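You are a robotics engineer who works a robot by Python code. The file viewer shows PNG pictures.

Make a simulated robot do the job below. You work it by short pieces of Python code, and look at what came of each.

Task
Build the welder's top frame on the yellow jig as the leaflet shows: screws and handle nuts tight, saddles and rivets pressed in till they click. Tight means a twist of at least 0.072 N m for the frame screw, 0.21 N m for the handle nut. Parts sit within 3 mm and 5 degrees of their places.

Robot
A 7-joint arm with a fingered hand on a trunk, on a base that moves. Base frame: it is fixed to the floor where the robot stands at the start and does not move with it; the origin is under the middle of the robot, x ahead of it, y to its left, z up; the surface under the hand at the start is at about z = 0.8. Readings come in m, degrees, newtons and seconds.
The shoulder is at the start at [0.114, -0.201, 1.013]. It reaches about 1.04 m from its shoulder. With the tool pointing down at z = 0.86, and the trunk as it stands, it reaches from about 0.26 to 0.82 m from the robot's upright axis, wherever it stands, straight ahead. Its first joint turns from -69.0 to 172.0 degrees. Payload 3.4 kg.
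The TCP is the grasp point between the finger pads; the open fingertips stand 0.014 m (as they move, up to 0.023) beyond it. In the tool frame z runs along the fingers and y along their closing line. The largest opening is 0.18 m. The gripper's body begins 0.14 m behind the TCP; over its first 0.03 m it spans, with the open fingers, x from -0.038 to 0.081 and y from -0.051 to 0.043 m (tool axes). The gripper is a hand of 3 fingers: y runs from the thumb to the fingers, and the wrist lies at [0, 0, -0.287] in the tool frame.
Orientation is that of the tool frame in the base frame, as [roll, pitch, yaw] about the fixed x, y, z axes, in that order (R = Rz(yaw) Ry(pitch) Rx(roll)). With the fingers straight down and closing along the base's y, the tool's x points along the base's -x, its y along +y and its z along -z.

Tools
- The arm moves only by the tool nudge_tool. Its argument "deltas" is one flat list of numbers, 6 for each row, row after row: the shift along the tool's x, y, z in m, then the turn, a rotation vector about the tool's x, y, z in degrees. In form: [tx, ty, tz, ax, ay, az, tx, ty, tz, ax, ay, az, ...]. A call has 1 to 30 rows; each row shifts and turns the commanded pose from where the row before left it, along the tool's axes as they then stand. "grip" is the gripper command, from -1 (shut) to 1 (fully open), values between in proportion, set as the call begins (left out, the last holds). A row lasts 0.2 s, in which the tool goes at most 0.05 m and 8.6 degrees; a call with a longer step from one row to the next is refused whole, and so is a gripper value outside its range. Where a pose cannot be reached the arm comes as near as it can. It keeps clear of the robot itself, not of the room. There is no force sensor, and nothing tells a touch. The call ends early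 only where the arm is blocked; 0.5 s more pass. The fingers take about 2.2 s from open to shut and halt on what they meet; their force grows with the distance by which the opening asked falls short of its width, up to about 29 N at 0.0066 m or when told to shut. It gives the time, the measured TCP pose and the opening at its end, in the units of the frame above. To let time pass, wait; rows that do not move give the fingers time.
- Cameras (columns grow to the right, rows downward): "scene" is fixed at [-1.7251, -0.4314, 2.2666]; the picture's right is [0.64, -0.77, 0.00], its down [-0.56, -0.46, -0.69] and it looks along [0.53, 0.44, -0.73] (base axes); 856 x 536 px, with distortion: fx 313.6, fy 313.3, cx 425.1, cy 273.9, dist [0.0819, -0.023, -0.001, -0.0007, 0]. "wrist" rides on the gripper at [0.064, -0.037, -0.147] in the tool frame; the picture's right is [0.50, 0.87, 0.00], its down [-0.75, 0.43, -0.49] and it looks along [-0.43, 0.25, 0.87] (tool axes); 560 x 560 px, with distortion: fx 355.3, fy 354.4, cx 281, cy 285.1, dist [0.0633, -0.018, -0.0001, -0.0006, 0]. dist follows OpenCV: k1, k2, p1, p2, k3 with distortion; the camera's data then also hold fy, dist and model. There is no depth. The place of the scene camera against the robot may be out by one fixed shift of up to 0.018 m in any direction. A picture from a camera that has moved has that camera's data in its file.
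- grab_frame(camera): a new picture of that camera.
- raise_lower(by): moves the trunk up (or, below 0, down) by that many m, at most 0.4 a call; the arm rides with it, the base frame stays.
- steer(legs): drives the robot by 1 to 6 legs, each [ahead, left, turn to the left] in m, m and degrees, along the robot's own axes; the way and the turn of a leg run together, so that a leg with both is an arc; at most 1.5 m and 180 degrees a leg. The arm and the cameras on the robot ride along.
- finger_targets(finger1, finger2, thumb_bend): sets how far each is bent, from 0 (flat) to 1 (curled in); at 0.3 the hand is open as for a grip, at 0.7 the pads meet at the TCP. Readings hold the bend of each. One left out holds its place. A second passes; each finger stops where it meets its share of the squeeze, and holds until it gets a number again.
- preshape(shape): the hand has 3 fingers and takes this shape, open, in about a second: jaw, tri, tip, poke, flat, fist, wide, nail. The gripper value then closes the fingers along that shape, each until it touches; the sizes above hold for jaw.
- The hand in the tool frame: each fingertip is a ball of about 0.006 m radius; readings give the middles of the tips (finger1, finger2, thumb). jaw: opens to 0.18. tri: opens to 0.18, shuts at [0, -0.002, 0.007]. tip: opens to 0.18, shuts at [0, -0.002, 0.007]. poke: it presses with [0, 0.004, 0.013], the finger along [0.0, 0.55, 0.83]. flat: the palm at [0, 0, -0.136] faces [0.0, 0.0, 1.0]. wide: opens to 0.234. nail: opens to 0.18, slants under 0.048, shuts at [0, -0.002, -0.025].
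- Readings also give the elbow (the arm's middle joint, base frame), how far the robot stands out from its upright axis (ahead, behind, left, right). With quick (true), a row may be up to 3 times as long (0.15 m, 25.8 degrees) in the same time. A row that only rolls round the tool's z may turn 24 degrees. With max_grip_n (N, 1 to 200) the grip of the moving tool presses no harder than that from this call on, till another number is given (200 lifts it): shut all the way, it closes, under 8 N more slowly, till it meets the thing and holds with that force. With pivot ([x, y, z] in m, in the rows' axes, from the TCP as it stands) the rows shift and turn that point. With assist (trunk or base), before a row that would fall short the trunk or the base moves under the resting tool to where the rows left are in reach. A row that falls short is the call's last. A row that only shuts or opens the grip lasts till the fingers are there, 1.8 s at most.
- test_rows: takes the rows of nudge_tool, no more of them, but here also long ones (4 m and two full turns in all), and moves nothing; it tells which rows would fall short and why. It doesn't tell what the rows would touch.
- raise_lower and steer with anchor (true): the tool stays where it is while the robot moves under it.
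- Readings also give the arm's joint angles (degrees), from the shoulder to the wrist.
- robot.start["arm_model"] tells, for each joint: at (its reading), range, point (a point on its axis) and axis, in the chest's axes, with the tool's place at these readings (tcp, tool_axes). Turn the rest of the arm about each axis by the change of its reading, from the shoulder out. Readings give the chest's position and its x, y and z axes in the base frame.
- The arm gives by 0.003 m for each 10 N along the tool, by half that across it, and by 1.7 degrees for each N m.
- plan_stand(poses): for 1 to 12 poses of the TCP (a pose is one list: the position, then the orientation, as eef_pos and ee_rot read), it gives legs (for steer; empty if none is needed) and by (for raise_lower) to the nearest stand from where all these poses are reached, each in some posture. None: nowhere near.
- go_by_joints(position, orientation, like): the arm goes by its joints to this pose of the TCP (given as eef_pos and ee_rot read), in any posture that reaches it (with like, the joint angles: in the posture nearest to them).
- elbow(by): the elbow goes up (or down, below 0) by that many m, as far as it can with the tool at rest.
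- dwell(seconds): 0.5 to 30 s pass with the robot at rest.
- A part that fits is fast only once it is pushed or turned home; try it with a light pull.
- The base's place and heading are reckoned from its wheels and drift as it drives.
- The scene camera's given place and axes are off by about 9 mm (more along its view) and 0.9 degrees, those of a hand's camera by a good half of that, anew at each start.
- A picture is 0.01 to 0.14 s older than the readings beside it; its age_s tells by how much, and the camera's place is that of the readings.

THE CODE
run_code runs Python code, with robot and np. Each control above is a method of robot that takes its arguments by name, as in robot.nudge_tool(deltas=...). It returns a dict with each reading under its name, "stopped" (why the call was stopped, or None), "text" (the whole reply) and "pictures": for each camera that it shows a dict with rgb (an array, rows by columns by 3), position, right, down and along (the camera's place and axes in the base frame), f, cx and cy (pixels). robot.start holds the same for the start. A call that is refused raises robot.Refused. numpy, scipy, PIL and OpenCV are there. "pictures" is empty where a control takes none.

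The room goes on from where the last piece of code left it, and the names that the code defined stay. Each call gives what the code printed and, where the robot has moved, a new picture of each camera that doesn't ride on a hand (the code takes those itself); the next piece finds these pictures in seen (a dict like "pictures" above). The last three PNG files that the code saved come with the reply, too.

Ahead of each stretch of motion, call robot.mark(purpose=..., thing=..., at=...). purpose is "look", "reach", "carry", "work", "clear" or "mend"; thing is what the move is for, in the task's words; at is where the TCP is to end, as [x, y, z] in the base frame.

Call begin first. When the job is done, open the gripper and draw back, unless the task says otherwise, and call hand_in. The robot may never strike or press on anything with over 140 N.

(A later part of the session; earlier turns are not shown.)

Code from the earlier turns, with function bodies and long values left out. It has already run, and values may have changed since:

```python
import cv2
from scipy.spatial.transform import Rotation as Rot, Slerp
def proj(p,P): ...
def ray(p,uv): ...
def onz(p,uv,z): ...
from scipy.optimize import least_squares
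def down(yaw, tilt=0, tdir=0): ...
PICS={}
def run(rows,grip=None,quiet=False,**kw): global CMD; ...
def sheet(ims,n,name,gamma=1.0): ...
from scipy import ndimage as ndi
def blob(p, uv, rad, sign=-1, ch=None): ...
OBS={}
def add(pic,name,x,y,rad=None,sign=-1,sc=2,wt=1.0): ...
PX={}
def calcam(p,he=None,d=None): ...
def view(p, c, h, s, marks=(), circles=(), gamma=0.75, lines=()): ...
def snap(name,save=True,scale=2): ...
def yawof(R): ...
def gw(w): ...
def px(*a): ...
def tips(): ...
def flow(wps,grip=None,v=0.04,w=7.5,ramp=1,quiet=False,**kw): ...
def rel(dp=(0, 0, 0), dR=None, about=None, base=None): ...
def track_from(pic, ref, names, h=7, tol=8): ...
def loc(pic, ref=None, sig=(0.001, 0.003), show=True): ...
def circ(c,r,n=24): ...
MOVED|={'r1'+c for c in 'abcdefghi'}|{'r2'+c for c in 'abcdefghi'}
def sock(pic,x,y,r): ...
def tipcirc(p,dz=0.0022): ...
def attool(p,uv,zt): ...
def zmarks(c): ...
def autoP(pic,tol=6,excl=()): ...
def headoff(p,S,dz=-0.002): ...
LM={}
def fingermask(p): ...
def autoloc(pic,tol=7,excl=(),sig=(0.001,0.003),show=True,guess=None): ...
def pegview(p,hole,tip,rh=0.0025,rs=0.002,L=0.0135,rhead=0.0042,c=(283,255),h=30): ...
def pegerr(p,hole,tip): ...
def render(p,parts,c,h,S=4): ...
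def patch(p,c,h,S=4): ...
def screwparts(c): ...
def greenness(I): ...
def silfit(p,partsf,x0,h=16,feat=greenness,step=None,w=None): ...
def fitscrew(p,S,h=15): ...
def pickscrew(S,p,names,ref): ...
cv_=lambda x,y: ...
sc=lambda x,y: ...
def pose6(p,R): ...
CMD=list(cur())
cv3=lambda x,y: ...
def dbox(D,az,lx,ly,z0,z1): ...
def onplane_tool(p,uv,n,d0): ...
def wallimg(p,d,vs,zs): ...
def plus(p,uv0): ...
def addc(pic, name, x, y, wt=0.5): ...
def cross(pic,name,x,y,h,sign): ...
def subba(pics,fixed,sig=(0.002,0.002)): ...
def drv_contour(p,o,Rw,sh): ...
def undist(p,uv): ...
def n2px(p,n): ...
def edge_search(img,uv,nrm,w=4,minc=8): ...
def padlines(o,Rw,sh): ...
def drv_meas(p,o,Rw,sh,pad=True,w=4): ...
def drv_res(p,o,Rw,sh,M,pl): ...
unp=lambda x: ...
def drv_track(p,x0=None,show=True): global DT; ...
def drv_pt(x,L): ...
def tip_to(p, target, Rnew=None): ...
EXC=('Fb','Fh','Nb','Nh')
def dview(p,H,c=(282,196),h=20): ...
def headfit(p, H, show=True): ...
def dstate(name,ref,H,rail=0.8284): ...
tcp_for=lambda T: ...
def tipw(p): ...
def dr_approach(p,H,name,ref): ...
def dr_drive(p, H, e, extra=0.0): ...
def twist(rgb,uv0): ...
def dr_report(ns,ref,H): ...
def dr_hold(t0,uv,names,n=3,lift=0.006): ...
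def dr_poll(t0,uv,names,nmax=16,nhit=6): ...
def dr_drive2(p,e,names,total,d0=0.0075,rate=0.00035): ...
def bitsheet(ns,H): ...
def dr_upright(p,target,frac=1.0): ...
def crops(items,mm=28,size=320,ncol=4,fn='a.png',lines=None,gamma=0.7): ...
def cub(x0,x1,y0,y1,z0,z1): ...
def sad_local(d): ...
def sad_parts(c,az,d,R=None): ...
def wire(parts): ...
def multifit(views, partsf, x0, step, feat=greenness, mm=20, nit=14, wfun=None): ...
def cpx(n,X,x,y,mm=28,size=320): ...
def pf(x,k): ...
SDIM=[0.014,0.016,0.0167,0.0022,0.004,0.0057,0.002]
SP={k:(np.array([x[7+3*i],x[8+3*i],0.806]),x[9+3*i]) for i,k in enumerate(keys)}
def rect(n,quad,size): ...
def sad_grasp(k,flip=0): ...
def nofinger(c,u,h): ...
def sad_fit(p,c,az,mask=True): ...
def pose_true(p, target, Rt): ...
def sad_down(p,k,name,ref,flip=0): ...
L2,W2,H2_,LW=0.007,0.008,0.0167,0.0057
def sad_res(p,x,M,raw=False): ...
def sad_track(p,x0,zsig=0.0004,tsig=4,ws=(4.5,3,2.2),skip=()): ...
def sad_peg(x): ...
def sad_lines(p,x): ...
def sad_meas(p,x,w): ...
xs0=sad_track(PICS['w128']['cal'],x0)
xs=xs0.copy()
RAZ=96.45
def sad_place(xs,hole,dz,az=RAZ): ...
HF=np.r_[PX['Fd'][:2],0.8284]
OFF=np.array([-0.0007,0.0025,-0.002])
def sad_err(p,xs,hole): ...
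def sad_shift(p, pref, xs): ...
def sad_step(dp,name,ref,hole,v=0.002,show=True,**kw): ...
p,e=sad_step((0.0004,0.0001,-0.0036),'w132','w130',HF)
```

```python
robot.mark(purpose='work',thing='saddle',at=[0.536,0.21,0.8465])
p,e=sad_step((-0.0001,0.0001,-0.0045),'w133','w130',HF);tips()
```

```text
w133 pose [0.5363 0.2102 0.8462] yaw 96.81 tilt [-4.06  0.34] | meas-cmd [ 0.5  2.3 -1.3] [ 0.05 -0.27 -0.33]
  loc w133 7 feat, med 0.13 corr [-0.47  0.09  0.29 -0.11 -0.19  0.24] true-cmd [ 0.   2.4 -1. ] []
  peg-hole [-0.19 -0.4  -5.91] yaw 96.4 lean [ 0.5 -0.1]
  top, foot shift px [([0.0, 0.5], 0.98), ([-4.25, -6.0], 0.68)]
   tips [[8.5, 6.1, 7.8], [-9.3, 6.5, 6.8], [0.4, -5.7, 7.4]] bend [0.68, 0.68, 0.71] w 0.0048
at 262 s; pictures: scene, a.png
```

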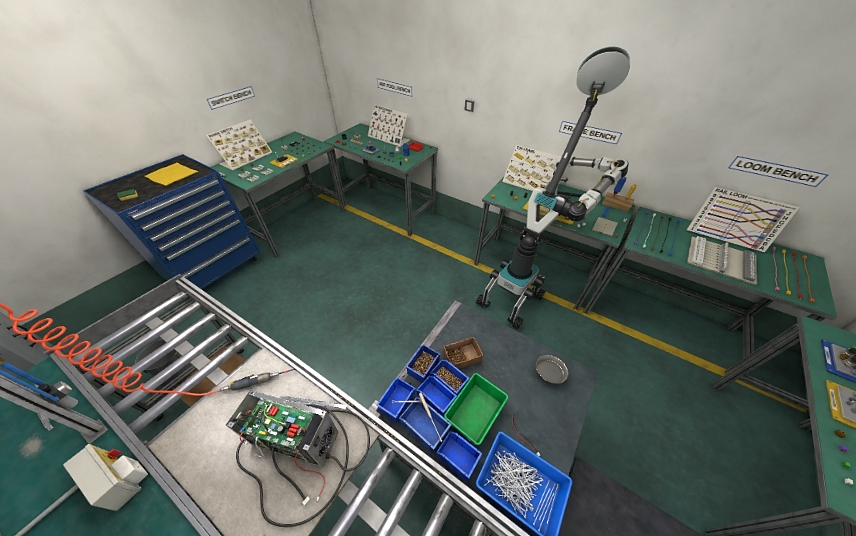

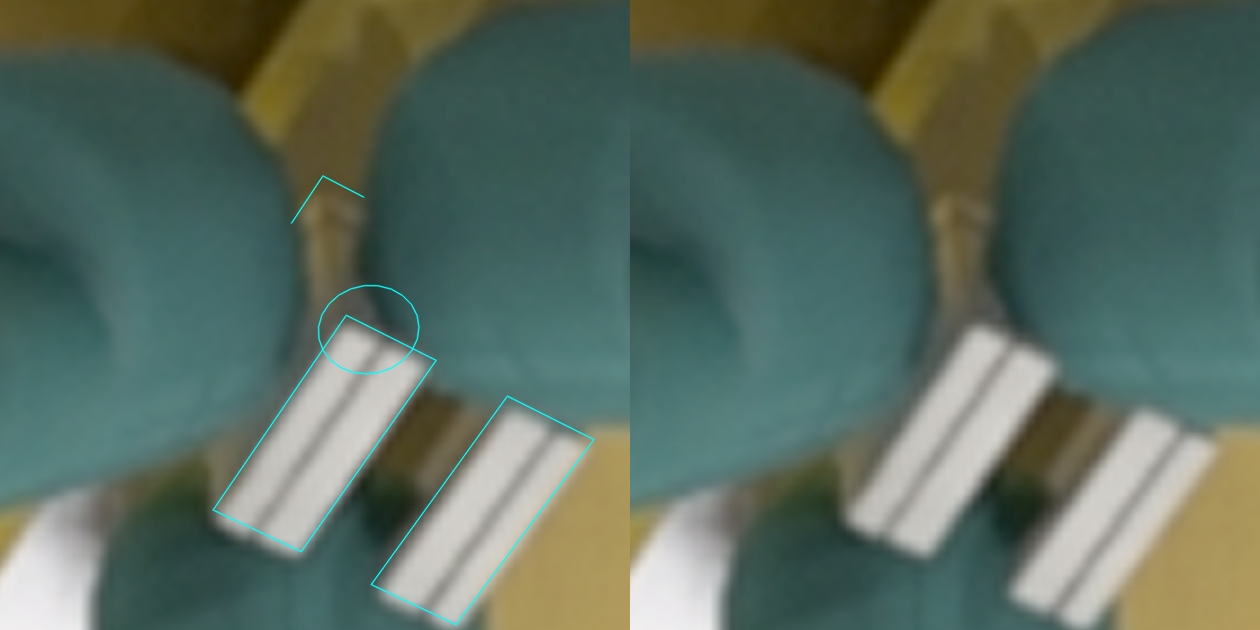

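```python
def top_track(p,pref,u,h=14):
    S=4;nz=lambda I:np.clip((I-0.55*I.max())/(0.3*I.max()),0,1)
    def img(q,uu,hh):
        I=patch(q,uu,hh,S);return cv2.GaussianBlur(nz(I.min(2)).astype(np.float32),(0,0),2)
    T=img(pref,u,h);W=cv2.dilate((T>0.3).astype(np.uint8),np.ones((13,13),np.uint8))>0
    lab,n=ndi.label(W);W=lab==lab[tuple(np.array(ndi.center_of_mass(T)).astype(int))] if n>1 and lab[tuple(np.array(ndi.center_of_mass(T)).astype(int))] else W
    f=lambda d:((img(p,u+d,h)-T)[W]).ravel()
    best=min((least_squares(f,np.array(d0,float),diff_step=None,x_scale=1,jac=lambda d:np.stack([(f(d+e)-f(d-e))/0.5 for e in np.eye(2)*0.25],1),max_nfev=15) for d0 in ((0,0),(0,2),(0,-2))),key=lambda s:s.cost)
    return u+best.x
def on_axis(p,uv,hole):
    d=ray(p,uv)[0];o=p['position'];t=((hole[:2]-o[:2])@d[:2])/(d[:2]@d[:2]);X=o+t*d;return X[2],X[:2]-hole[:2]
def sad_height(p,pref,xs,hole):
    a,R=pref['pose'];u=proj(pref,a+R@(xs[:3]+Rot.from_rotvec(xs[3:]).apply([0,0,-H2_])))[0];u2=top_track(p,pref,u);z,lat=on_axis(p,u2,hole)
    print('  top shift',np.round(u2-u,2),'gap under base %.2f'%((z-H2_-0.8284)*1000),'lateral',np.round(lat*1000,2));return z-H2_-0.8284
for n in ('w131','w132','w133'): sad_height(PICS[n]['cal'],PICS['w130']['cal'],xs,HF)
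p,e=sad_step((0,0,-0.005),'w134','w130',HF,v=0.00125);tips();sad_height(p,PICS['w130']['cal'],xs,HF)
```

```text
top shift [0. 0.] gap under base 7.44 lateral [-0.38 -0.4 ]
  top shift [0. 0.] gap under base 3.59 lateral [-0.14 -0.15]
  top shift [-0.29  0.81] gap under base 0.83 lateral [-0.22 -0.24]
w134 pose [0.5357 0.2107 0.8447] yaw 96.83 tilt [-4.11  0.48] | meas-cmd [-0.1  2.8  2.2] [ 0.2  -0.23 -0.32]
  loc w134 7 feat, med 0.09 corr [ 0.3  -0.27  0.37 -0.22 -0.11  0.25] true-cmd [0.2 2.5 2.6] []
  peg-hole [-0.1  -0.19 -7.31] yaw 96.4 lean [ 0.3 -0. ]
  top, foot shift px [([0.0, 1.0], 0.97), ([-4.5, -6.0], 0.67)]
   tips [[8.5, 6.1, 7.8], [-9.3, 6.5, 6.8], [0.4, -5.7, 7.4]] bend [0.68, 0.68, 0.71] w 0.0054
  top shift [-0.51  1.73] gap under base 0.26 lateral [0.07 0.07]
at 263 s; pictures: scene, a.png
```

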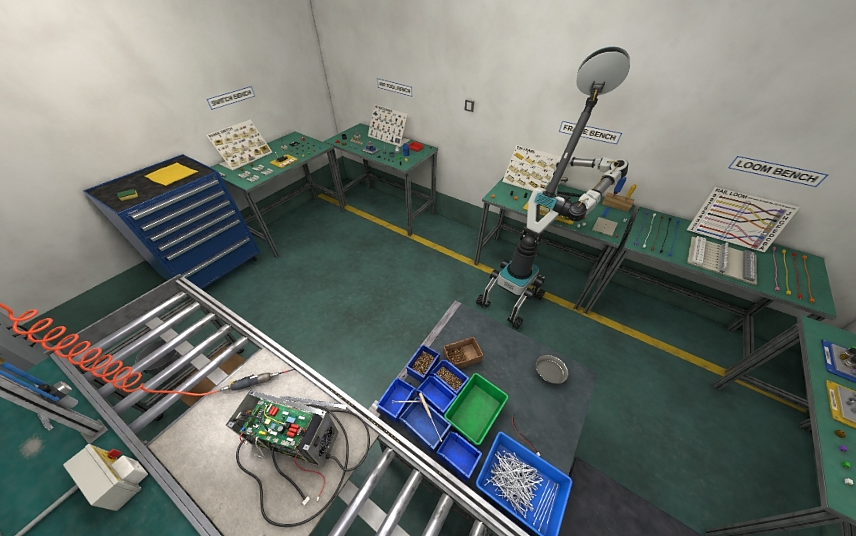

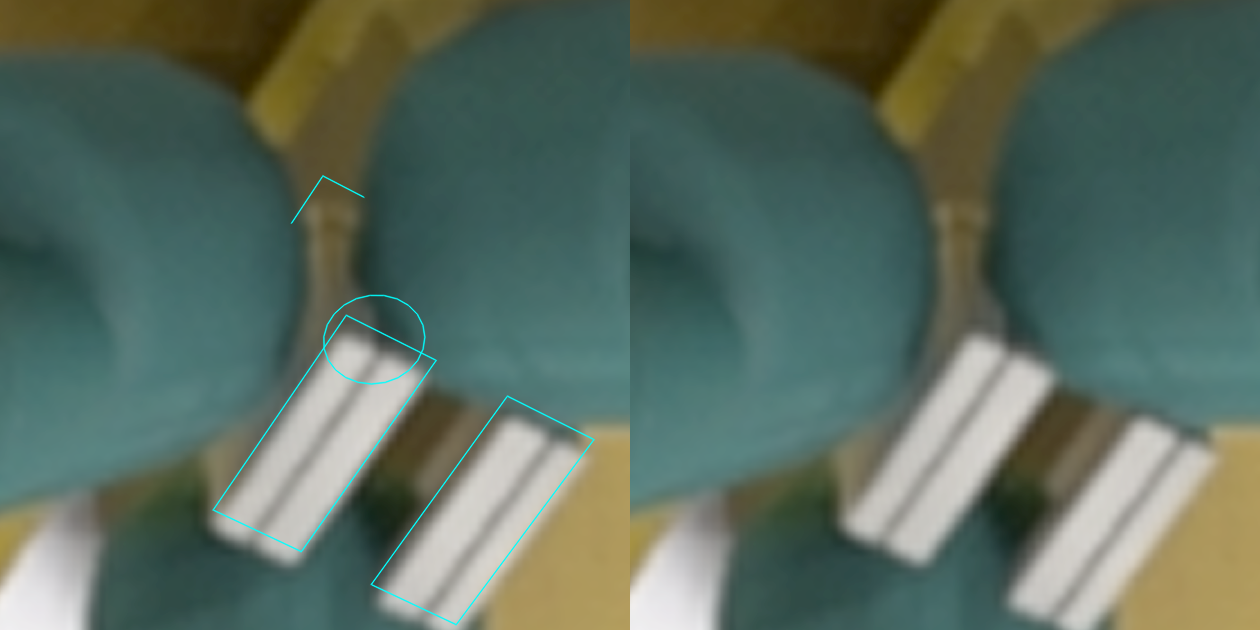

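```python
p,e=sad_step((0,0,0.0098),'w135','w130',HF,v=0.0033);tips();sad_height(p,PICS['w130']['cal'],xs,HF)
```

```text
w135 pose [0.5362 0.2108 0.849 ] yaw 96.92 tilt [-3.98  0.32] | meas-cmd [ 0.4  2.9 -3.3] [ 0.04 -0.35 -0.22]
  loc w135 7 feat, med 0.20 corr [ 0.34 -0.18 -1.95 -0.17  0.75  0.17] true-cmd [ 0.7  2.8 -5.3] []
  peg-hole [ 0.13 -0.03 -5.31] yaw 96.4 lean [-0.4 -0.1]
  top, foot shift px [([0.5, 0.25], 0.96), ([-4.0, -6.0], 0.66)]
   tips [[8.5, 6.1, 7.8], [-9.3, 6.5, 6.8], [0.4, -5.7, 7.4]] bend [0.68, 0.68, 0.7] w 0.0033
  top shift [0.49 0.21] gap under base 0.64 lateral [-0.01 -0.01]
at 264 s; pictures: scene, a.png
```

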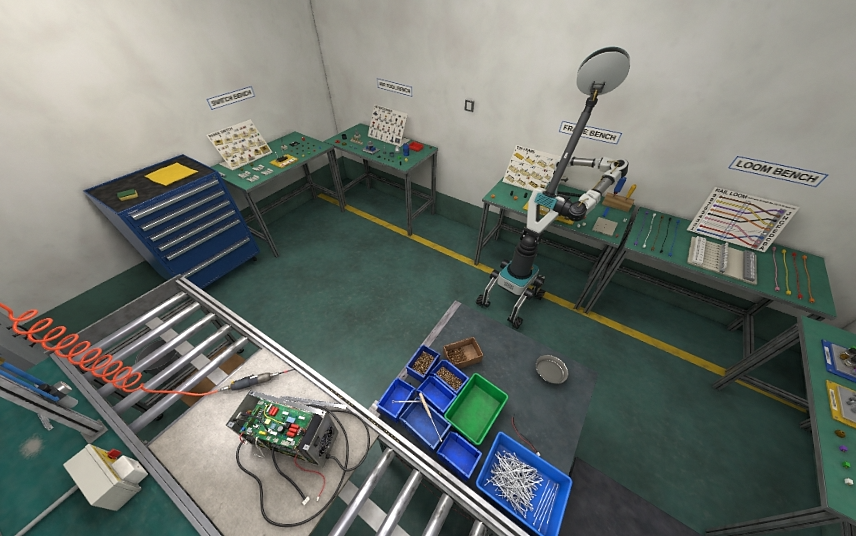

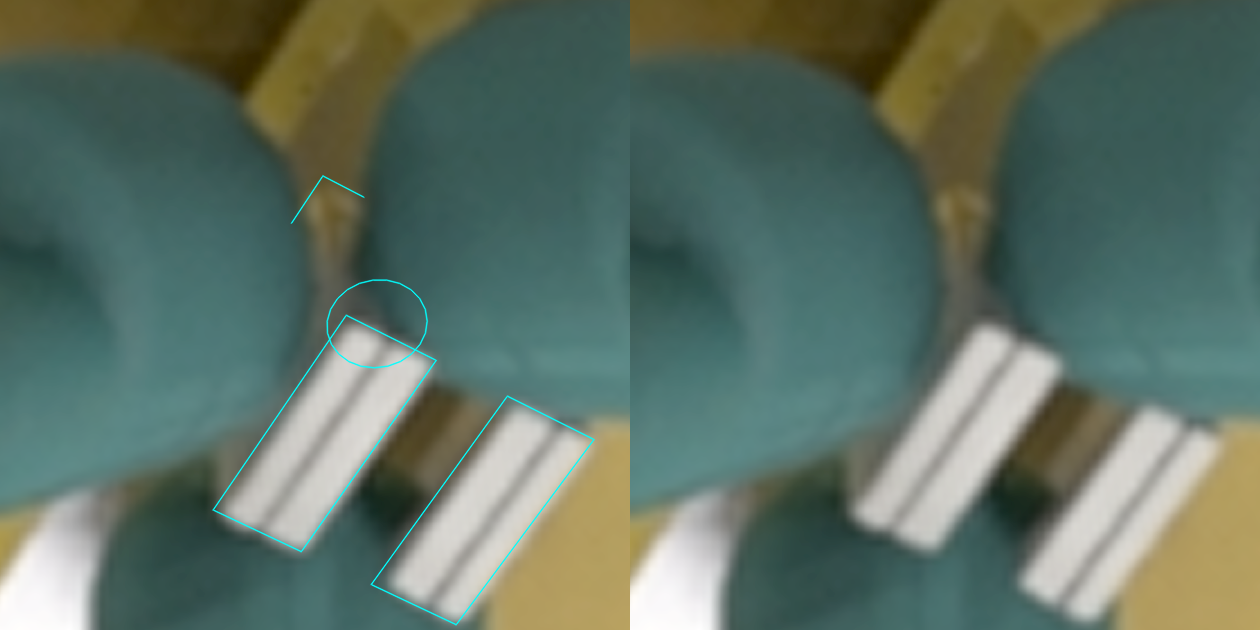

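```python
def fixed_check(name,ref,extra):
    # localize on the fixed features only and report how the others moved (as heights)
    q=PICS[ref]['cal']
    for n,(u,z) in extra.items(): OBS[(ref,n)]=(np.array(u,float),1.0);PX[n]=onz(q,np.array(u,float),z)[0]
    old=set(MOVED);fr=[k[1] for k in OBS if k[0]==ref and (k[1][0] in 'FNLRs') and not k[1].startswith('sp')]
    MOVED.update(fr)
    for n in fr: OBS.pop((name,n),None)
    c=loc(name,ref);MOVED.clear();MOVED.update(old)
    ns=track_from(name,ref,fr)
    for n in ns:
        X=onz(q,OBS[(ref,n)][0],PX[n][2])[0];z,lat=on_axis(c,OBS[(name,n)][0],X);print('   ',n,'dz %.2f'%((z-X[2])*1000),np.round(lat*1000,2))
    return c
ex={'x1':(px(352,719)[0],0.8095),'x2':(px(718,848)[0],0.8095),'x3':(px(102,270)[0],0.81),'x4':(px(292,871)[0],0.834),'x5':(px(284,1029)[0],0.834),'x6':(px(1065,668)[0],0.809)}
c=fixed_check('w134','w130',ex);c=fixed_check('w135','w130',ex);sad_height(c,PICS['w130']['cal'],xs,HF)
```

```text
  loc w134 7 feat, med 0.50 corr [ 0.44  0.11  1.92 -0.74  0.24  0.16] true-cmd [0.3 2.9 4.2] [('x2', 2.2)]
    Fe dz 2.19 [0.01 0.2 ]
    Ff dz 2.53 [-0.22  0.21]
    Ne dz 2.88 [-0.02  0.41]
    LHN dz 1.83 [0.24 0.29]
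    sLN dz 1.89 [0.3  0.42]
    sLF dz 1.06 [0.28 0.15]
  loc w135 7 feat, med 0.51 corr [-0.04  0.16  0.97 -0.48  0.13  0.15] true-cmd [ 0.3  3.1 -2.4] [('x2', 1.4)]
    Fe dz 3.97 [0.01 0.2 ]
    Ff dz 3.61 [-0.23  0.22]
    Ne dz 2.22 [-0.01  0.25]
    LHN dz 2.07 [0.09 0.1 ]
    sLN dz 1.63 [0.1  0.15]
    sLF dz 3.18 [-0.01 -0.01]
  top shift [0.49 0.21] gap under base 4.29 lateral [-0.   -0.01]
at 264 s; pictures: none, as the robot has not moved
```

```python
for n in ('x1','x2','x3','x4','x5','x6'):
    for k in [k for k in OBS if k[1]==n]: del OBS[k]
robot.mark(purpose='clear',thing='saddle',at=[0.536,0.21,0.847])
pp,RR=rel((0,0,-0.0045));flow([(pp,RR,0.0025)],ramp=0,quiet=True)
run(np.zeros((1,6)),grip=gw(0.028))
p=snap('w136',False);p=loc('w136','w130')
SP1=(np.r_[HF[:2],0.8284],96.4)
def sad_check(p,hole,yaw=RAZ):
    a,R=p['pose'];x=np.r_[R.T@(hole-a),Rot.from_matrix(R.T@down(yaw)).as_rotvec()];x=sad_track(p,x,zsig=0.0002,tsig=0.3,skip=('b1','b2'))
    top=a+R@(x[:3]+Rot.from_rotvec(x[3:]).apply([0,0,-H2_]));Rw=R@Rot.from_rotvec(x[3:]).as_matrix();z,lat=on_axis(p,proj(p,top)[0],hole)
    print('  placed: gap %.2f'%((z-H2_-0.8284)*1000),'lateral',np.round(lat*1000,2),'yaw %.1f'%yawof(Rw))
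    sheet([view(p,tuple(proj(p,top)[0]-[0,6]),40,8,lines=wire(sad_parts(hole,yaw,SDIM)),gamma=0.7),view(p,tuple(proj(p,top)[0]-[0,6]),40,8,gamma=0.7)],2,'a.png')
sad_check(p,HF)
```

```text
t 266.1 pos [0.5366, 0.2092, 0.8459] rot [175.8, 1.0, -83.2] w 0.0272 q [138.1, 14.4, -101.1, 111.3, -60.0, 77.1, 83.3] stop None
   meas-cmd mm [ 0.8  1.3 -1.9] deg [ 0.21 -0.05 -0.29]
w136 pose [0.5365 0.2096 0.846 ] yaw 96.89 tilt [-4.05  0.36] | meas-cmd [ 0.7  1.7 -1.8] [ 0.08 -0.28 -0.26]
  loc w136 7 feat, med 0.13 corr [-0.32  0.85  0.28 -0.1  -0.19  0.14] true-cmd [ 0.4  2.5 -1.6] []
  saddle in tool [ 0.29  6.64 18.51] rot [4.2 1.3 0. ] peg [ 0.43  6.2  24.49] {'o-1': (12, -0.13), 'i-1': (12, -0.06), 'e-1-1': (5, -0.03), 'e-11': (5, -0.18), 'o1': (12, 0.0), 'i1': (12, 0.04), 'e1-1': (5, -0.27), 'e11': (5, 0.03)}
  placed: gap 0.63 lateral [-0.02 -0.02] yaw 97.0
at 266 s; pictures: scene, a.png
```

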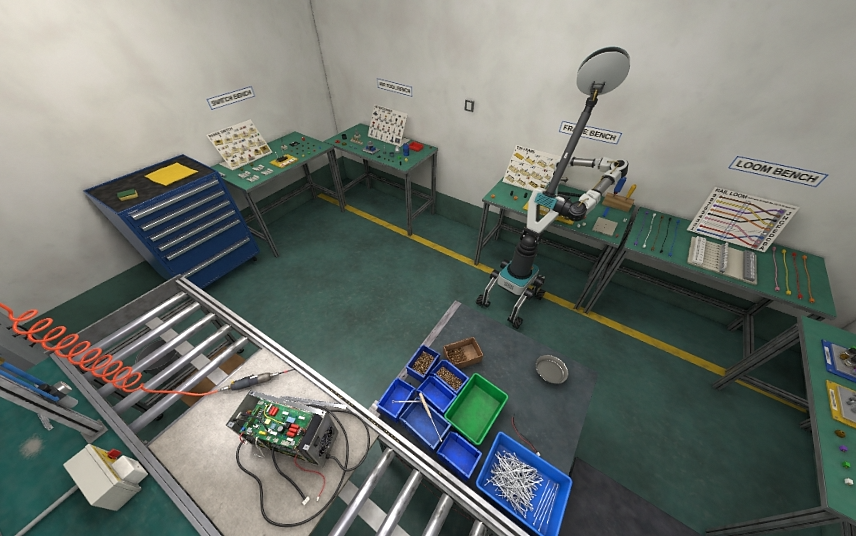

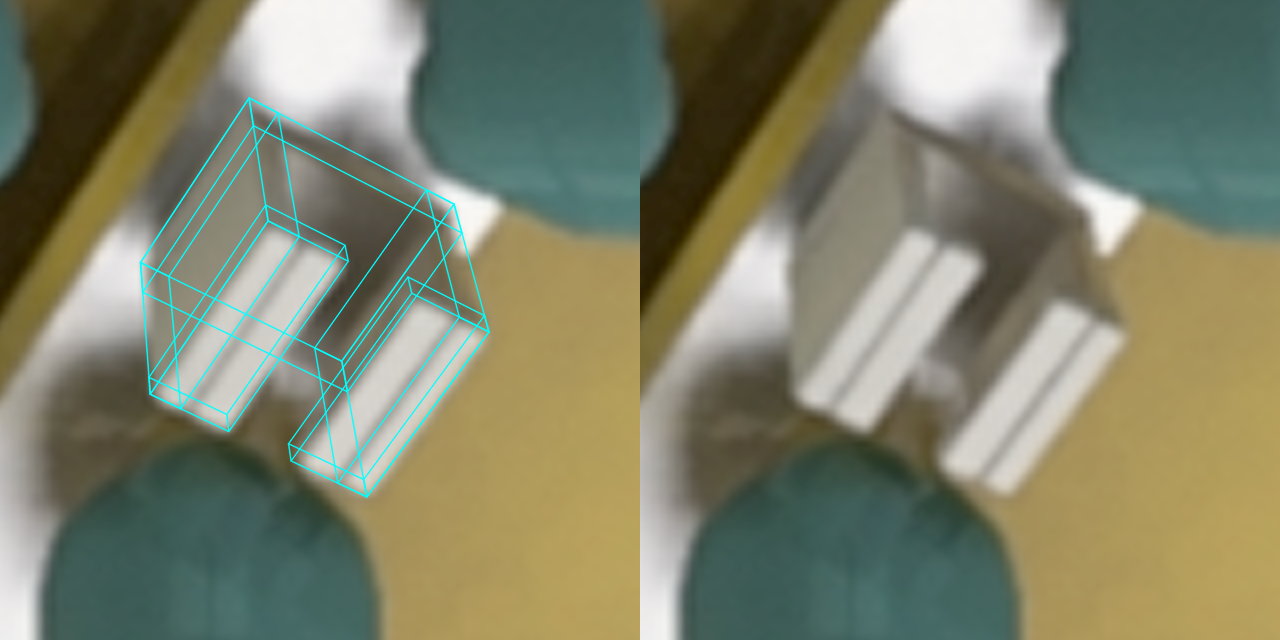

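```python
a0=CMD[0]+OFF;G,Rk=sad_grasp('d')
robot.mark(purpose='reach',thing='saddle',at=[float(v) for v in G])
OFF=np.array([0.0005,0.0013,-0.0003]);a0=CMD[0]+OFF
flow([(a0+[0,0,0.026],CMD[1],0.018),(np.array([0.575,0.13,0.895]),down(85)),(G+[-0.012,0.05,0.065],down(8)),(G+[0,0,0.04],Rk),(G+[0,0,0.024],Rk,0.016)],v=0.048,w=8.2)
p=snap('w137',False)
for n,r_,w_ in (('br1',0.003,1),('br2',0.003,1)): LM[n]=(r_,-1,[0,0,1.],0.7)
view(p,(280,280),280,2,marks=[PX[k] for k in ('br1','br2','Q1','Q2','rkh','K1','P10','P8','P9')]).save('b.png')
```

```text
t 270.4 pos [0.6891, -0.3317, 0.8466] rot [-179.9, 0.0, -178.8] w 0.0271 q [147.4, 77.9, -116.4, 93.6, -82.1, 100.8, 103.2] stop None
   meas-cmd mm [-0.9  0.9 -2.2] deg [-0.1  -0.    0.07]
w137 pose [ 0.6894 -0.3307  0.8486] yaw 1.15 tilt [ 0.12 -0.31] | meas-cmd [-0.6  1.9 -0.2] [-0.31 -0.12  0.01]
at 270 s; pictures: scene, b.png
```

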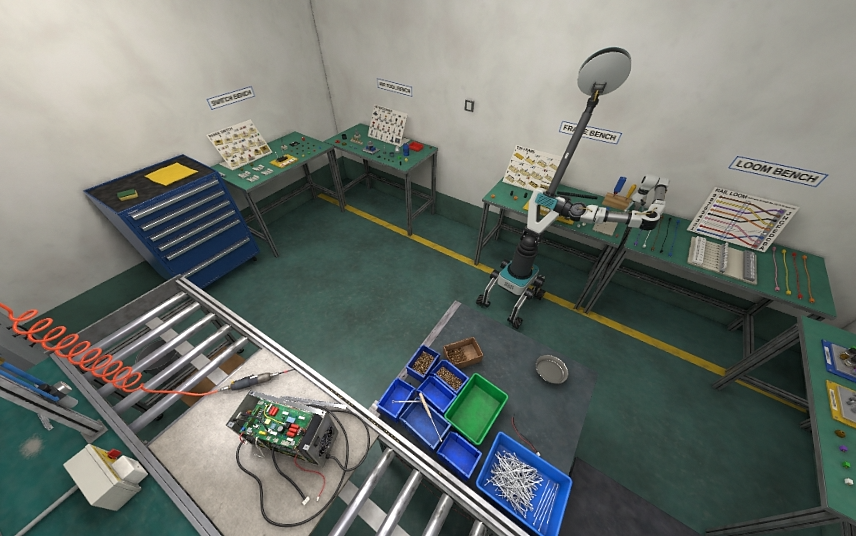

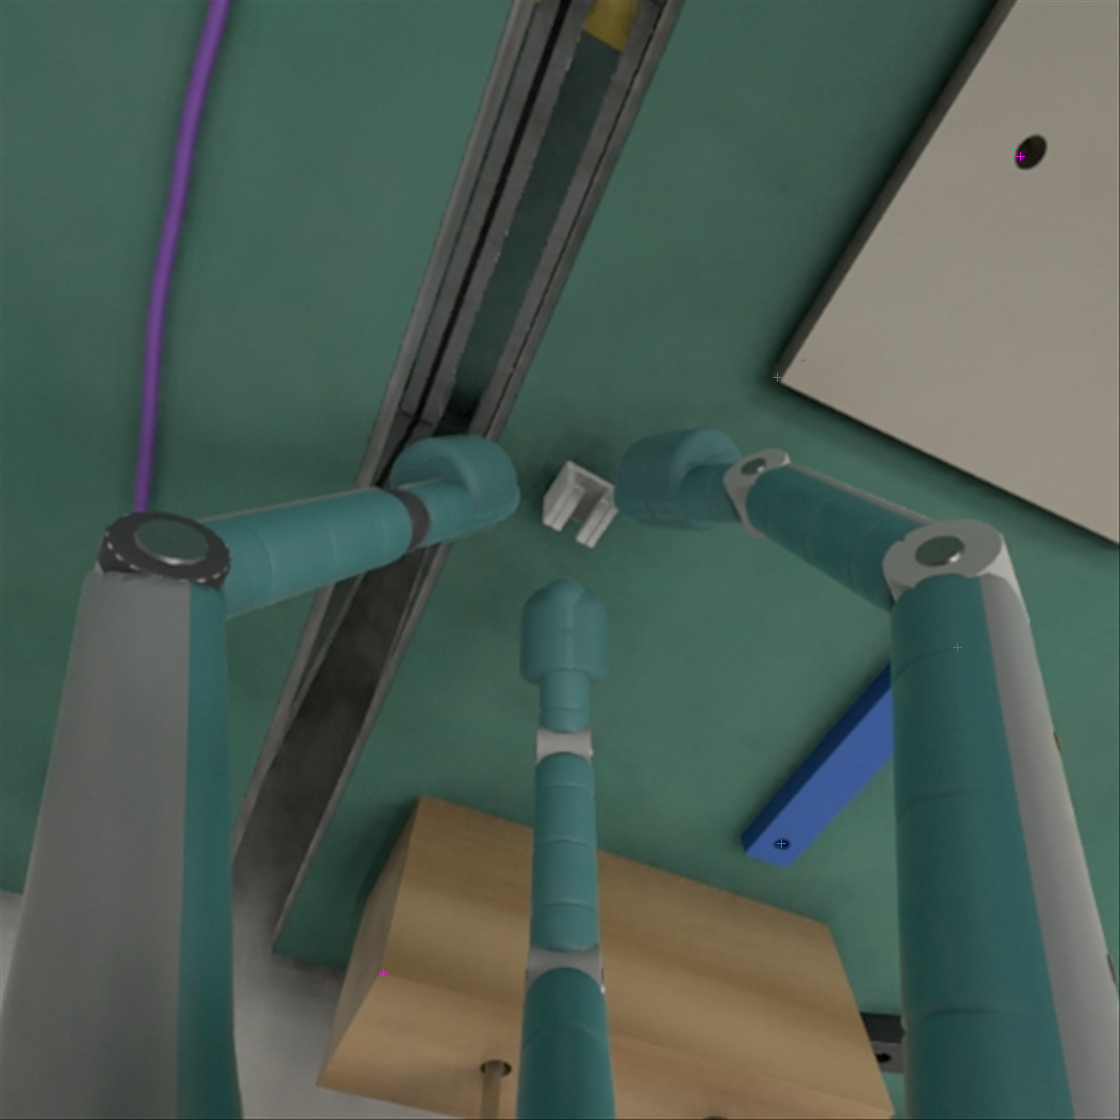

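```python
add('w137','P9',1031,152,8);add('w137','br2',782,844,3.5);addc('w137','Q1',783,381);add('w137','hd2',883,1057,3,wt=0.5)
PX['KA']=np.array([0.8328,-0.3076,0.800]);addc('w137','KA',421,797,0.4)
p=loc('w137',None,sig=(0.002,0.002));print(SP['d']);SP['d']=sad_fit(p,*SP['d'])
p=sad_down(p,'d','w138','w137')
```

```text
loc w137 5 feat, med 0.94 corr [ 0.64  0.08 -2.69  0.27 -0.24  0.05] true-cmd [ 0.1  2.  -2.8] [('Q1', 2.4), ('KA', 1.9)]
(array([ 0.6898, -0.3263,  0.806 ]), np.float64(1.132368447517469))
  saddle [ 0.6893 -0.326   0.806 ] az 1.0 in tool [ 0.94  4.63 39.94] rel yaw -0.2
w138 pose [ 0.6901 -0.3312  0.8269] yaw 0.70 tilt [ 0.06 -0.29] | meas-cmd [ 0.3  1.9 -0.5] [-0.29 -0.06 -0.21]
  loc w138 4 feat, med 0.12 corr [ 0.84  0.24 -0.82  0.09 -0.14  0.06] true-cmd [ 1.2  2.1 -1.3] []
  saddle [ 0.6896 -0.326   0.806 ] az 1.1 in tool [ 1.39  5.   20.04] rel yaw 0.3
  target in tool [ 0.55  5.   18.5 ]
at 271 s; pictures: scene, a.png
```

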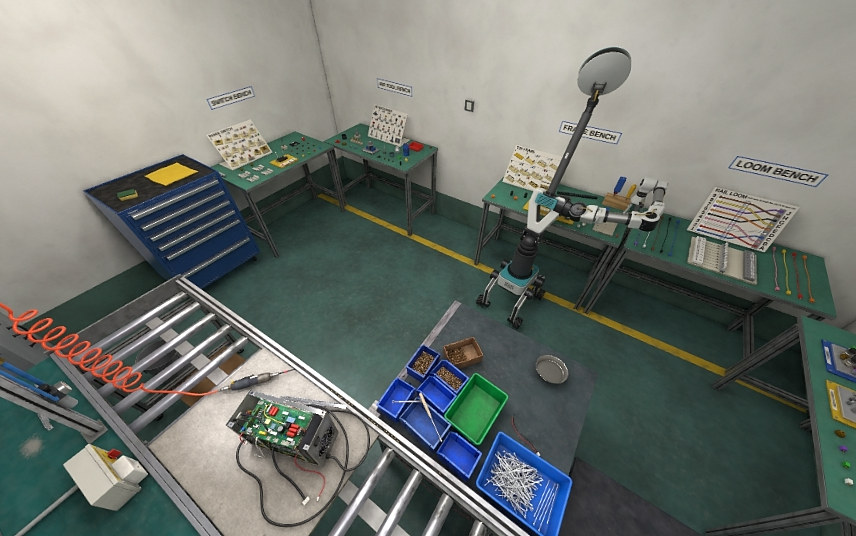

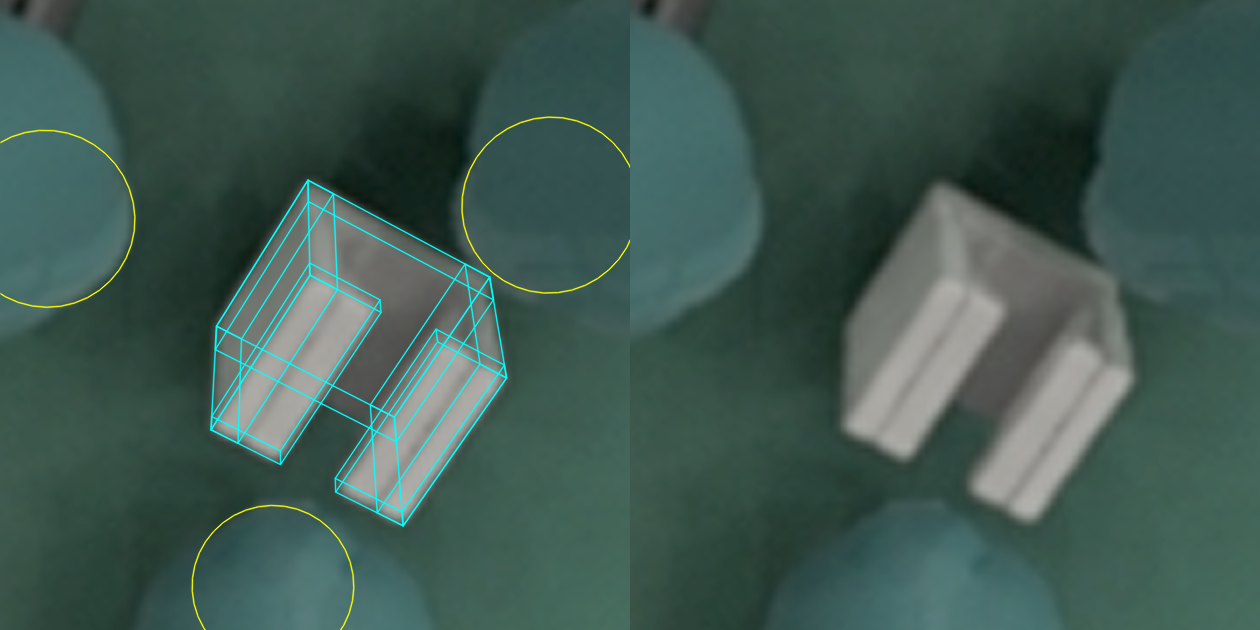

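```python
SOFF=np.array([0.0006,0.0065,0.0186])
def sad_close(p,k,names,ref):
    a,R=p['pose'];o=R.T@(SP[k][0]-a)
    if np.linalg.norm(o-SOFF)>0.0009:
        pp,RR=rel(R@(o-SOFF));flow([(pp,RR,0.003)],ramp=0,quiet=True)
        p=snap(names[0],False);p=loc(names[0],ref,show=False);a,R=p['pose'];o=R.T@(SP[k][0]-a);print('  in tool',np.round(o*1000,2))
    x0=np.r_[o,Rot.from_matrix(R.T@down(yawof(R)+(SP[k][1]-yawof(R)+90)%180-90)).as_rotvec()]
    run(np.zeros((1,6)),grip=-1,max_grip_n=5);tips()
    p=snap(names[1],False);p=loc(names[1],ref,show=False);x0[2]=0.0185;xs=sad_track(p,x0,zsig=0.0002)
    sheet([view(p,(286,262),35,9,lines=sad_lines(p,xs),gamma=0.7),view(PICS['w128']['cal'],(286,262),35,9,lines=sad_lines(PICS['w128']['cal'],xs0),gamma=0.7)],2,'a.png');return p,xs
p,xs=sad_close(p,'d',['w139','w140'],'w137')
```

```text
w139 pose [ 0.6896 -0.3323  0.8255] yaw 0.74 tilt [ 0.03 -0.19] | meas-cmd [ 0.6  2.3 -0.4] [-0.19 -0.03 -0.17]
  in tool [ 0.2   6.44 18.1 ]
t 273.5 pos [0.6888, -0.3324, 0.825] rot [-180.0, 0.2, -179.3] w 0.0032 q [145.3, 78.9, -116.8, 94.4, -83.1, 98.5, 103.5] stop None
   meas-cmd mm [-0.3  2.2 -0.9] deg [ 0.   -0.2  -0.21]
   tips [[8.9, 3.7, 8.1], [-9.0, 4.0, 8.0], [0.2, -7.7, 6.8]] bend [0.69, 0.68, 0.69] w 0.0032
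w140 pose [ 0.6898 -0.3325  0.8257] yaw 0.74 tilt [ 0.02 -0.21] | meas-cmd [ 0.7  2.  -0.2] [-0.21 -0.02 -0.17]
  saddle in tool [ 0.58  4.52 18.55] rot [ 2.9 -0.3 -0. ] peg [ 0.55  4.22 24.54] {'o-1': (12, 0.03), 'i-1': (12, -0.02), 'e-1-1': (5, -0.04), 'e-11': (5, 0.28), 'o1': (12, 0.12), 'i1': (12, 0.13), 'e1-1': (5, -0.4), 'e11': (5, -0.78), 'b1': (5, 0.11), 'b2': (5, -0.08)}
at 274 s; pictures: scene, a.png
```

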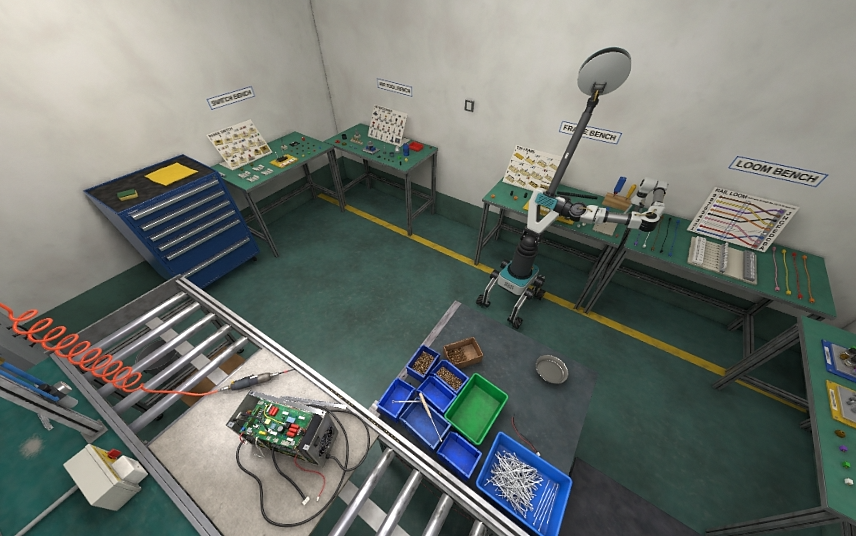

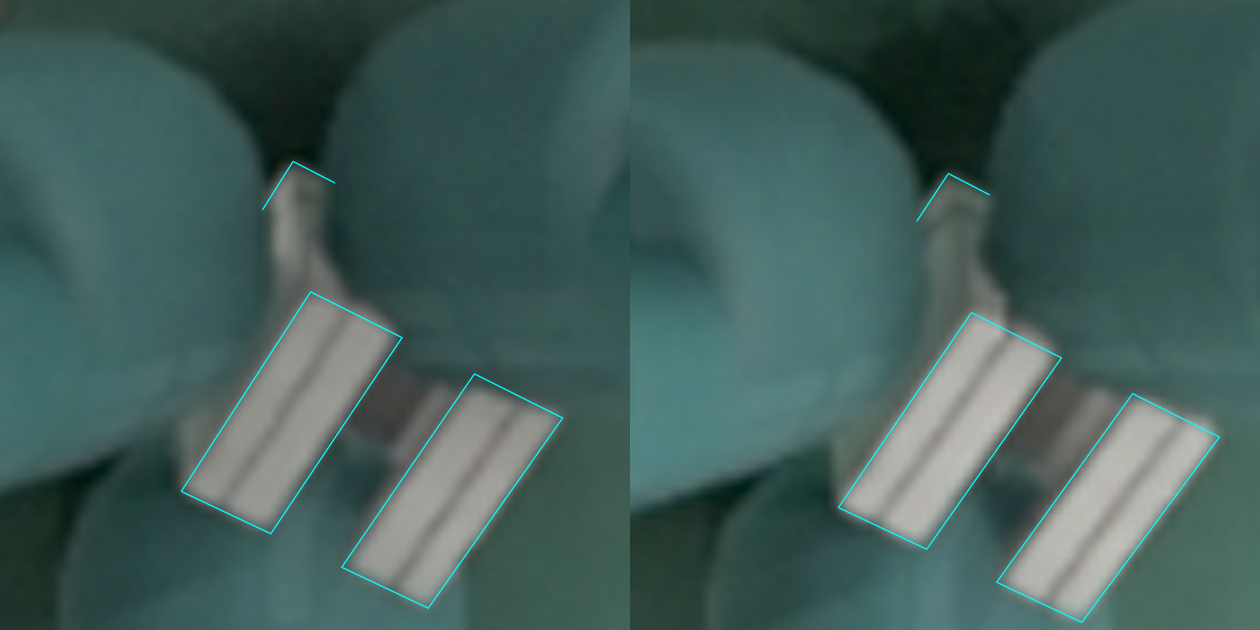

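```python
def sad_update(p,pref,xs):
    # follow the top's shift in the picture as a sideways shift in the hand
    pr=calcam(PICS[pref]);a,R=pr['pose'];top=xs[:3]+Rot.from_rotvec(xs[3:]).apply([0,0,-H2_]);u=proj(pr,a+R@top)[0];u2=top_track(p,pr,u)
    d=attool(pr,u2,top[2])-top;print('  top moved in hand',np.round(d*1000,2),'px',np.round(u2-u,2));x=xs.copy();x[:3]+=d;return x
def sad_carry(xs,hole,via,name,pref,excl,off):
    global OFF
    T,Rh=sad_place(xs,hole,0.004)
    robot.mark(purpose='carry',thing='saddle',at=[float(v) for v in T])
    a0=CMD[0]+np.array(off);OFF=np.array(off)
    flow([(a0+[0,0,0.016],CMD[1],0.008)]+via+[(T+[0.0,0.0,0.03],Rh,0.035),(T+[0,0,0.012],Rh,0.02),(T,Rh,0.007)],v=0.048,w=8,ramp=0);tips()
    p=snap(name,False);p=autoloc(name,tol=6,excl=EXC+tuple(excl),sig=(0.002,0.003));x=sad_update(p,pref,xs);e=sad_err(p,x,hole)
    sheet([view(p,(286,262),35,9,lines=sad_lines(p,x)+[circ(hole,0.003)],gamma=0.7),view(p,(286,262),35,9,gamma=0.7)],2,'a.png');view(p,(280,280),280,2).save('b.png');return p,x,e
HG=np.r_[PX['Ff'][:2],0.8284];a0=CMD[0]
p,xs,e=sad_carry(xs,HG,[(a0+[-0.008,0.02,0.05],down(8),0.03),(np.array([0.60,0.0,0.895]),down(75))],'w141','w140',('Fd','Ff'),(0.0002,0.0025,-0.0015))
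```

```text
t 278.0 pos [0.5492, 0.0903, 0.8565] rot [176.9, -0.2, -83.7] w 0.0032 q [140.0, 33.1, -102.5, 121.6, -62.0, 82.5, 76.9] stop None
   meas-cmd mm [ 1.6  1.8 -1.7] deg [ 0.06  0.19 -0.14]
   tips [[7.4, 5.3, 8.3], [-9.0, 4.0, 8.0], [0.2, -7.7, 6.8]] bend [0.69, 0.68, 0.69] w 0.0032
w141 pose [0.5474 0.0908 0.8567] yaw 96.25 tilt [-2.96 -0.6 ] | meas-cmd [-0.3  2.3 -1.5] [-0.01  0.09 -0.18]
  loc w141 8 feat, med 0.36 corr [ 0.04  0.51  0.46 -0.1  -0.24  0.03] true-cmd [-0.2  2.8 -1. ] []
    ['Fe', 'Nd', 'Ne', 'LHF', 'LHN', 'nut1', 'sRF', 'sLF']
  top moved in hand [-0.36  0.64  0.  ] px [0.73 1.12]
  peg-hole [-1.02  0.55  4.48] yaw 96.3 lean [ 0.2 -0.1]
at 278 s; pictures: scene, a.png, b.png
```

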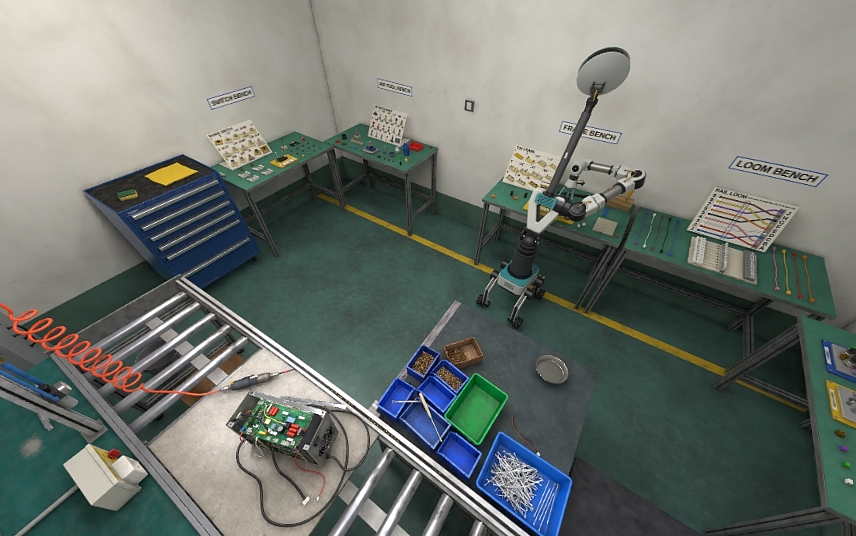

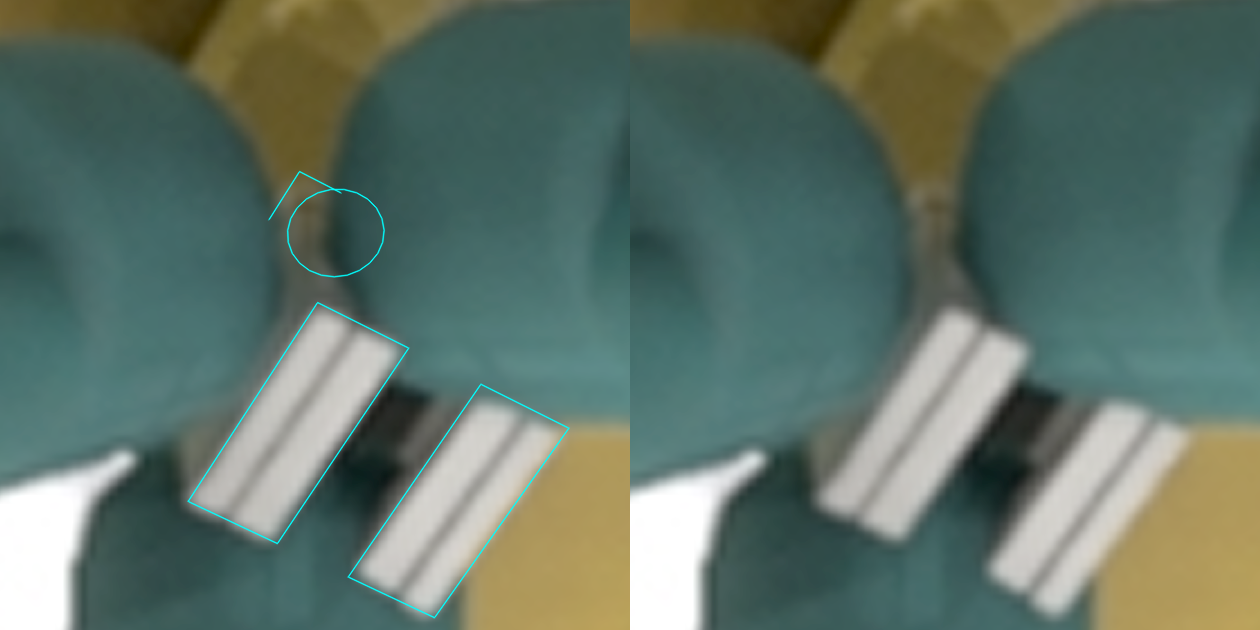

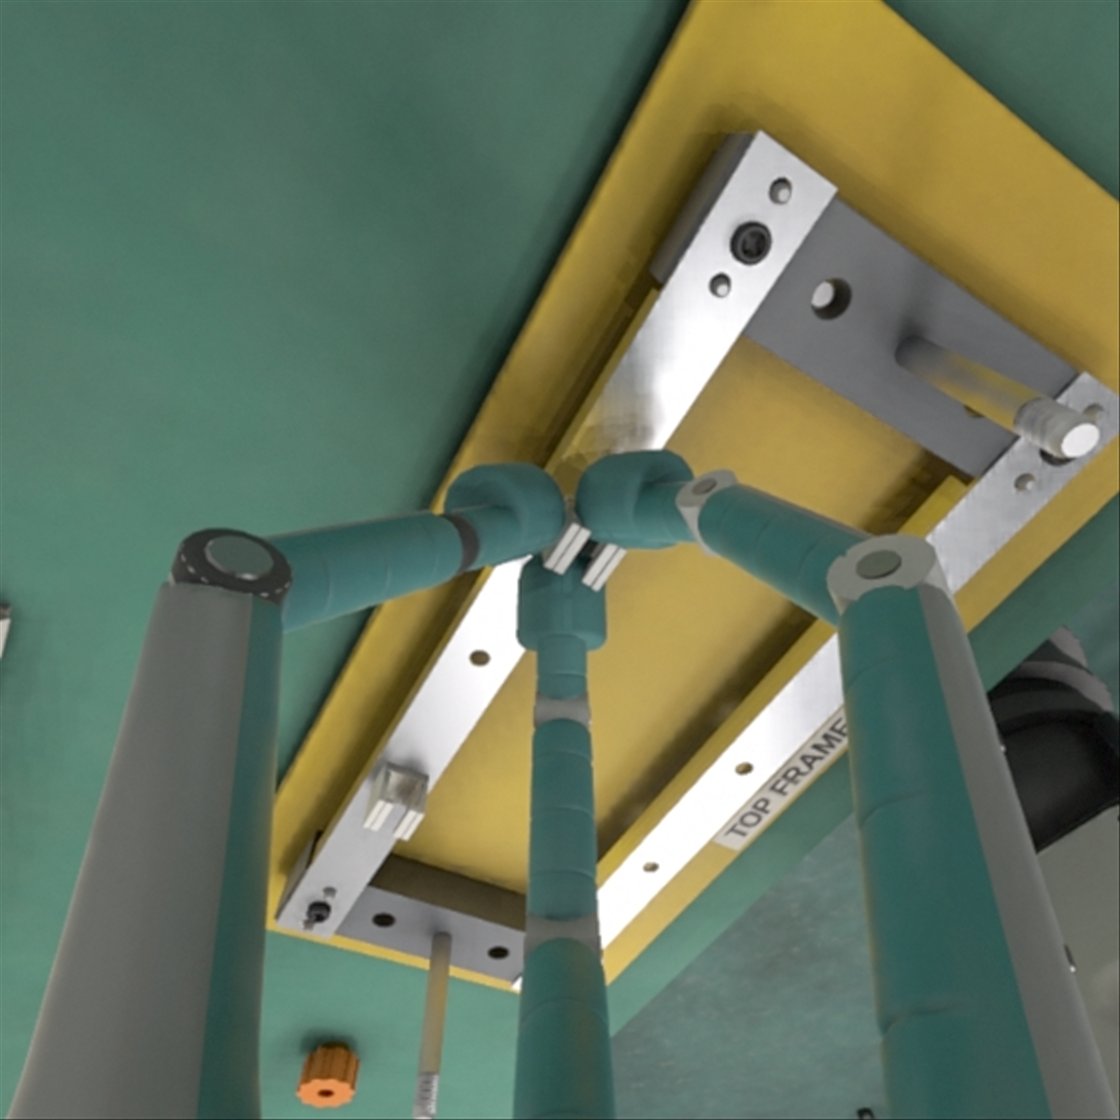

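```python
p,e=sad_step((-e[0]-0.0001,-e[1],-e[2]+0.0009),'w142','w141',HG)
```

```text
w142 pose [0.5495 0.0902 0.8536] yaw 96.27 tilt [-2.89 -0.47] | meas-cmd [ 1.   2.3 -1. ] [ 0.13  0.02 -0.16]
  loc w142 8 feat, med 0.10 corr [-0.97 -0.08 -0.52 -0.23 -0.08  0.01] true-cmd [-0.   2.2 -1.6] []
  peg-hole [ 0.07 -0.61  0.39] yaw 96.3 lean [ 0.1 -0.1]
  top, foot shift px [([1.0, 0.5], 0.96), ([0.5, -6.0], 0.9)]
at 279 s; pictures: scene, a.png
```

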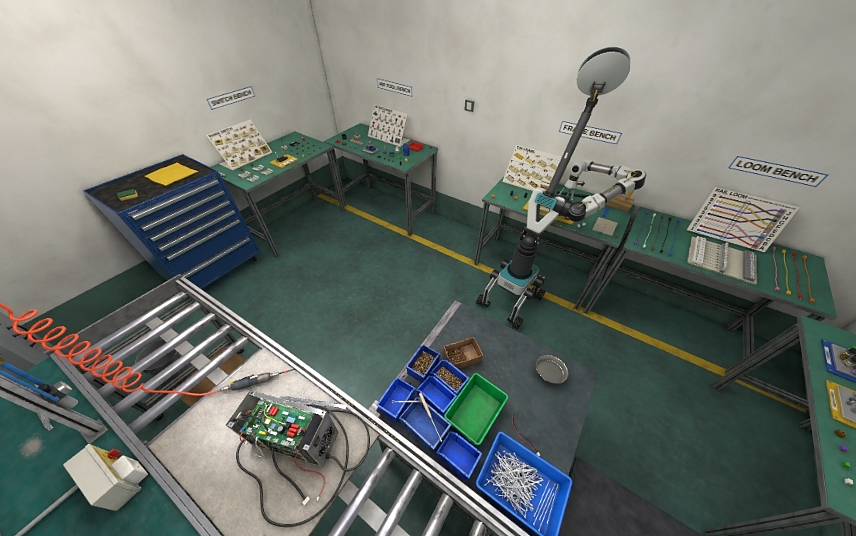

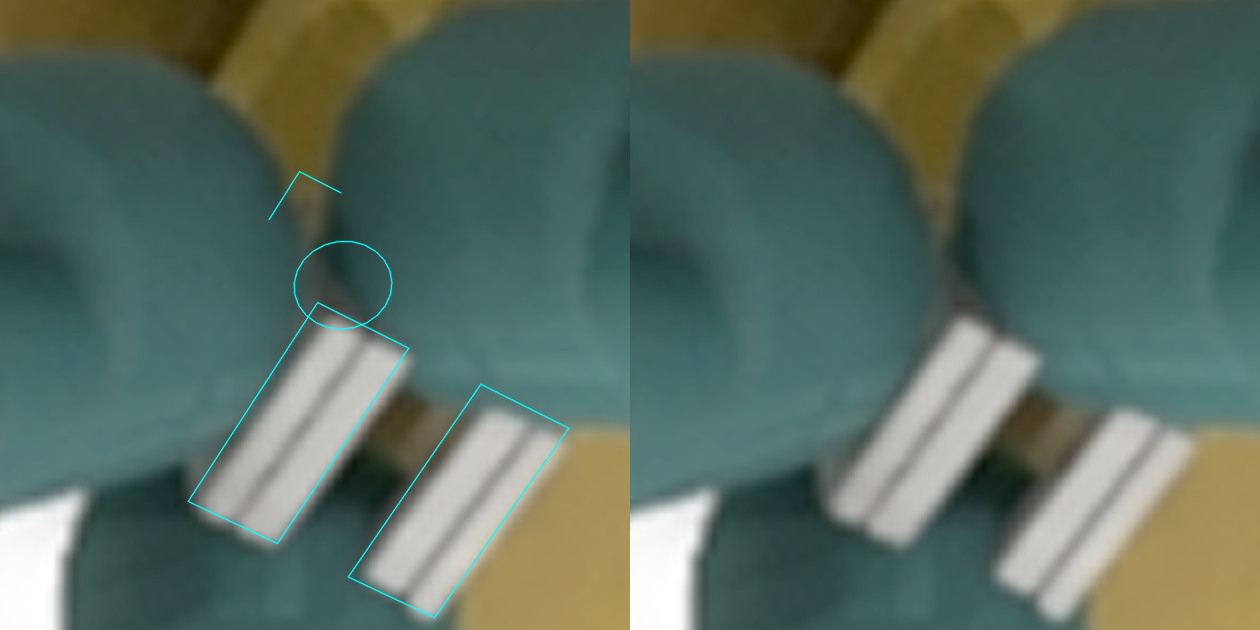

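```python
tips()
sheet([view(PICS[n]['cal'],(285,262),30,10,gamma=0.55) for n in ('w140','w141','w142','w131')],2,'a.png')
x2=sad_track(p,xs,zsig=0.0003,skip=('b1','b2','e11'));x3=sad_track(PICS['w141']['cal'],xs,zsig=0.0003,skip=('b1','b2','e11'))
```

```text
tips [[7.9, 4.6, 8.4], [-9.0, 4.0, 8.0], [-0.5, -4.6, 5.7]] bend [0.69, 0.69, 0.72] w 0.0031
  saddle in tool [ 0.77  4.75 18.46] rot [6.6 3.1 0.6] peg [ 1.1   4.07 24.41] {'o-1': (12, 0.02), 'i-1': (12, 0.02), 'e-1-1': (5, 0.2), 'e-11': (5, 0.02), 'o1': (12, 0.02), 'i1': (12, 0.04), 'e1-1': (5, -0.73)}
  saddle in tool [ 0.7   4.77 18.51] rot [ 4.4  2.2 -0.1] peg [ 0.94  4.31 24.49] {'o-1': (12, -0.03), 'i-1': (12, 0.02), 'e-1-1': (5, 0.12), 'e-11': (5, -0.01), 'o1': (12, 0.02), 'i1': (12, 0.06), 'e1-1': (5, -0.52)}
at 279 s; pictures: a.png
```

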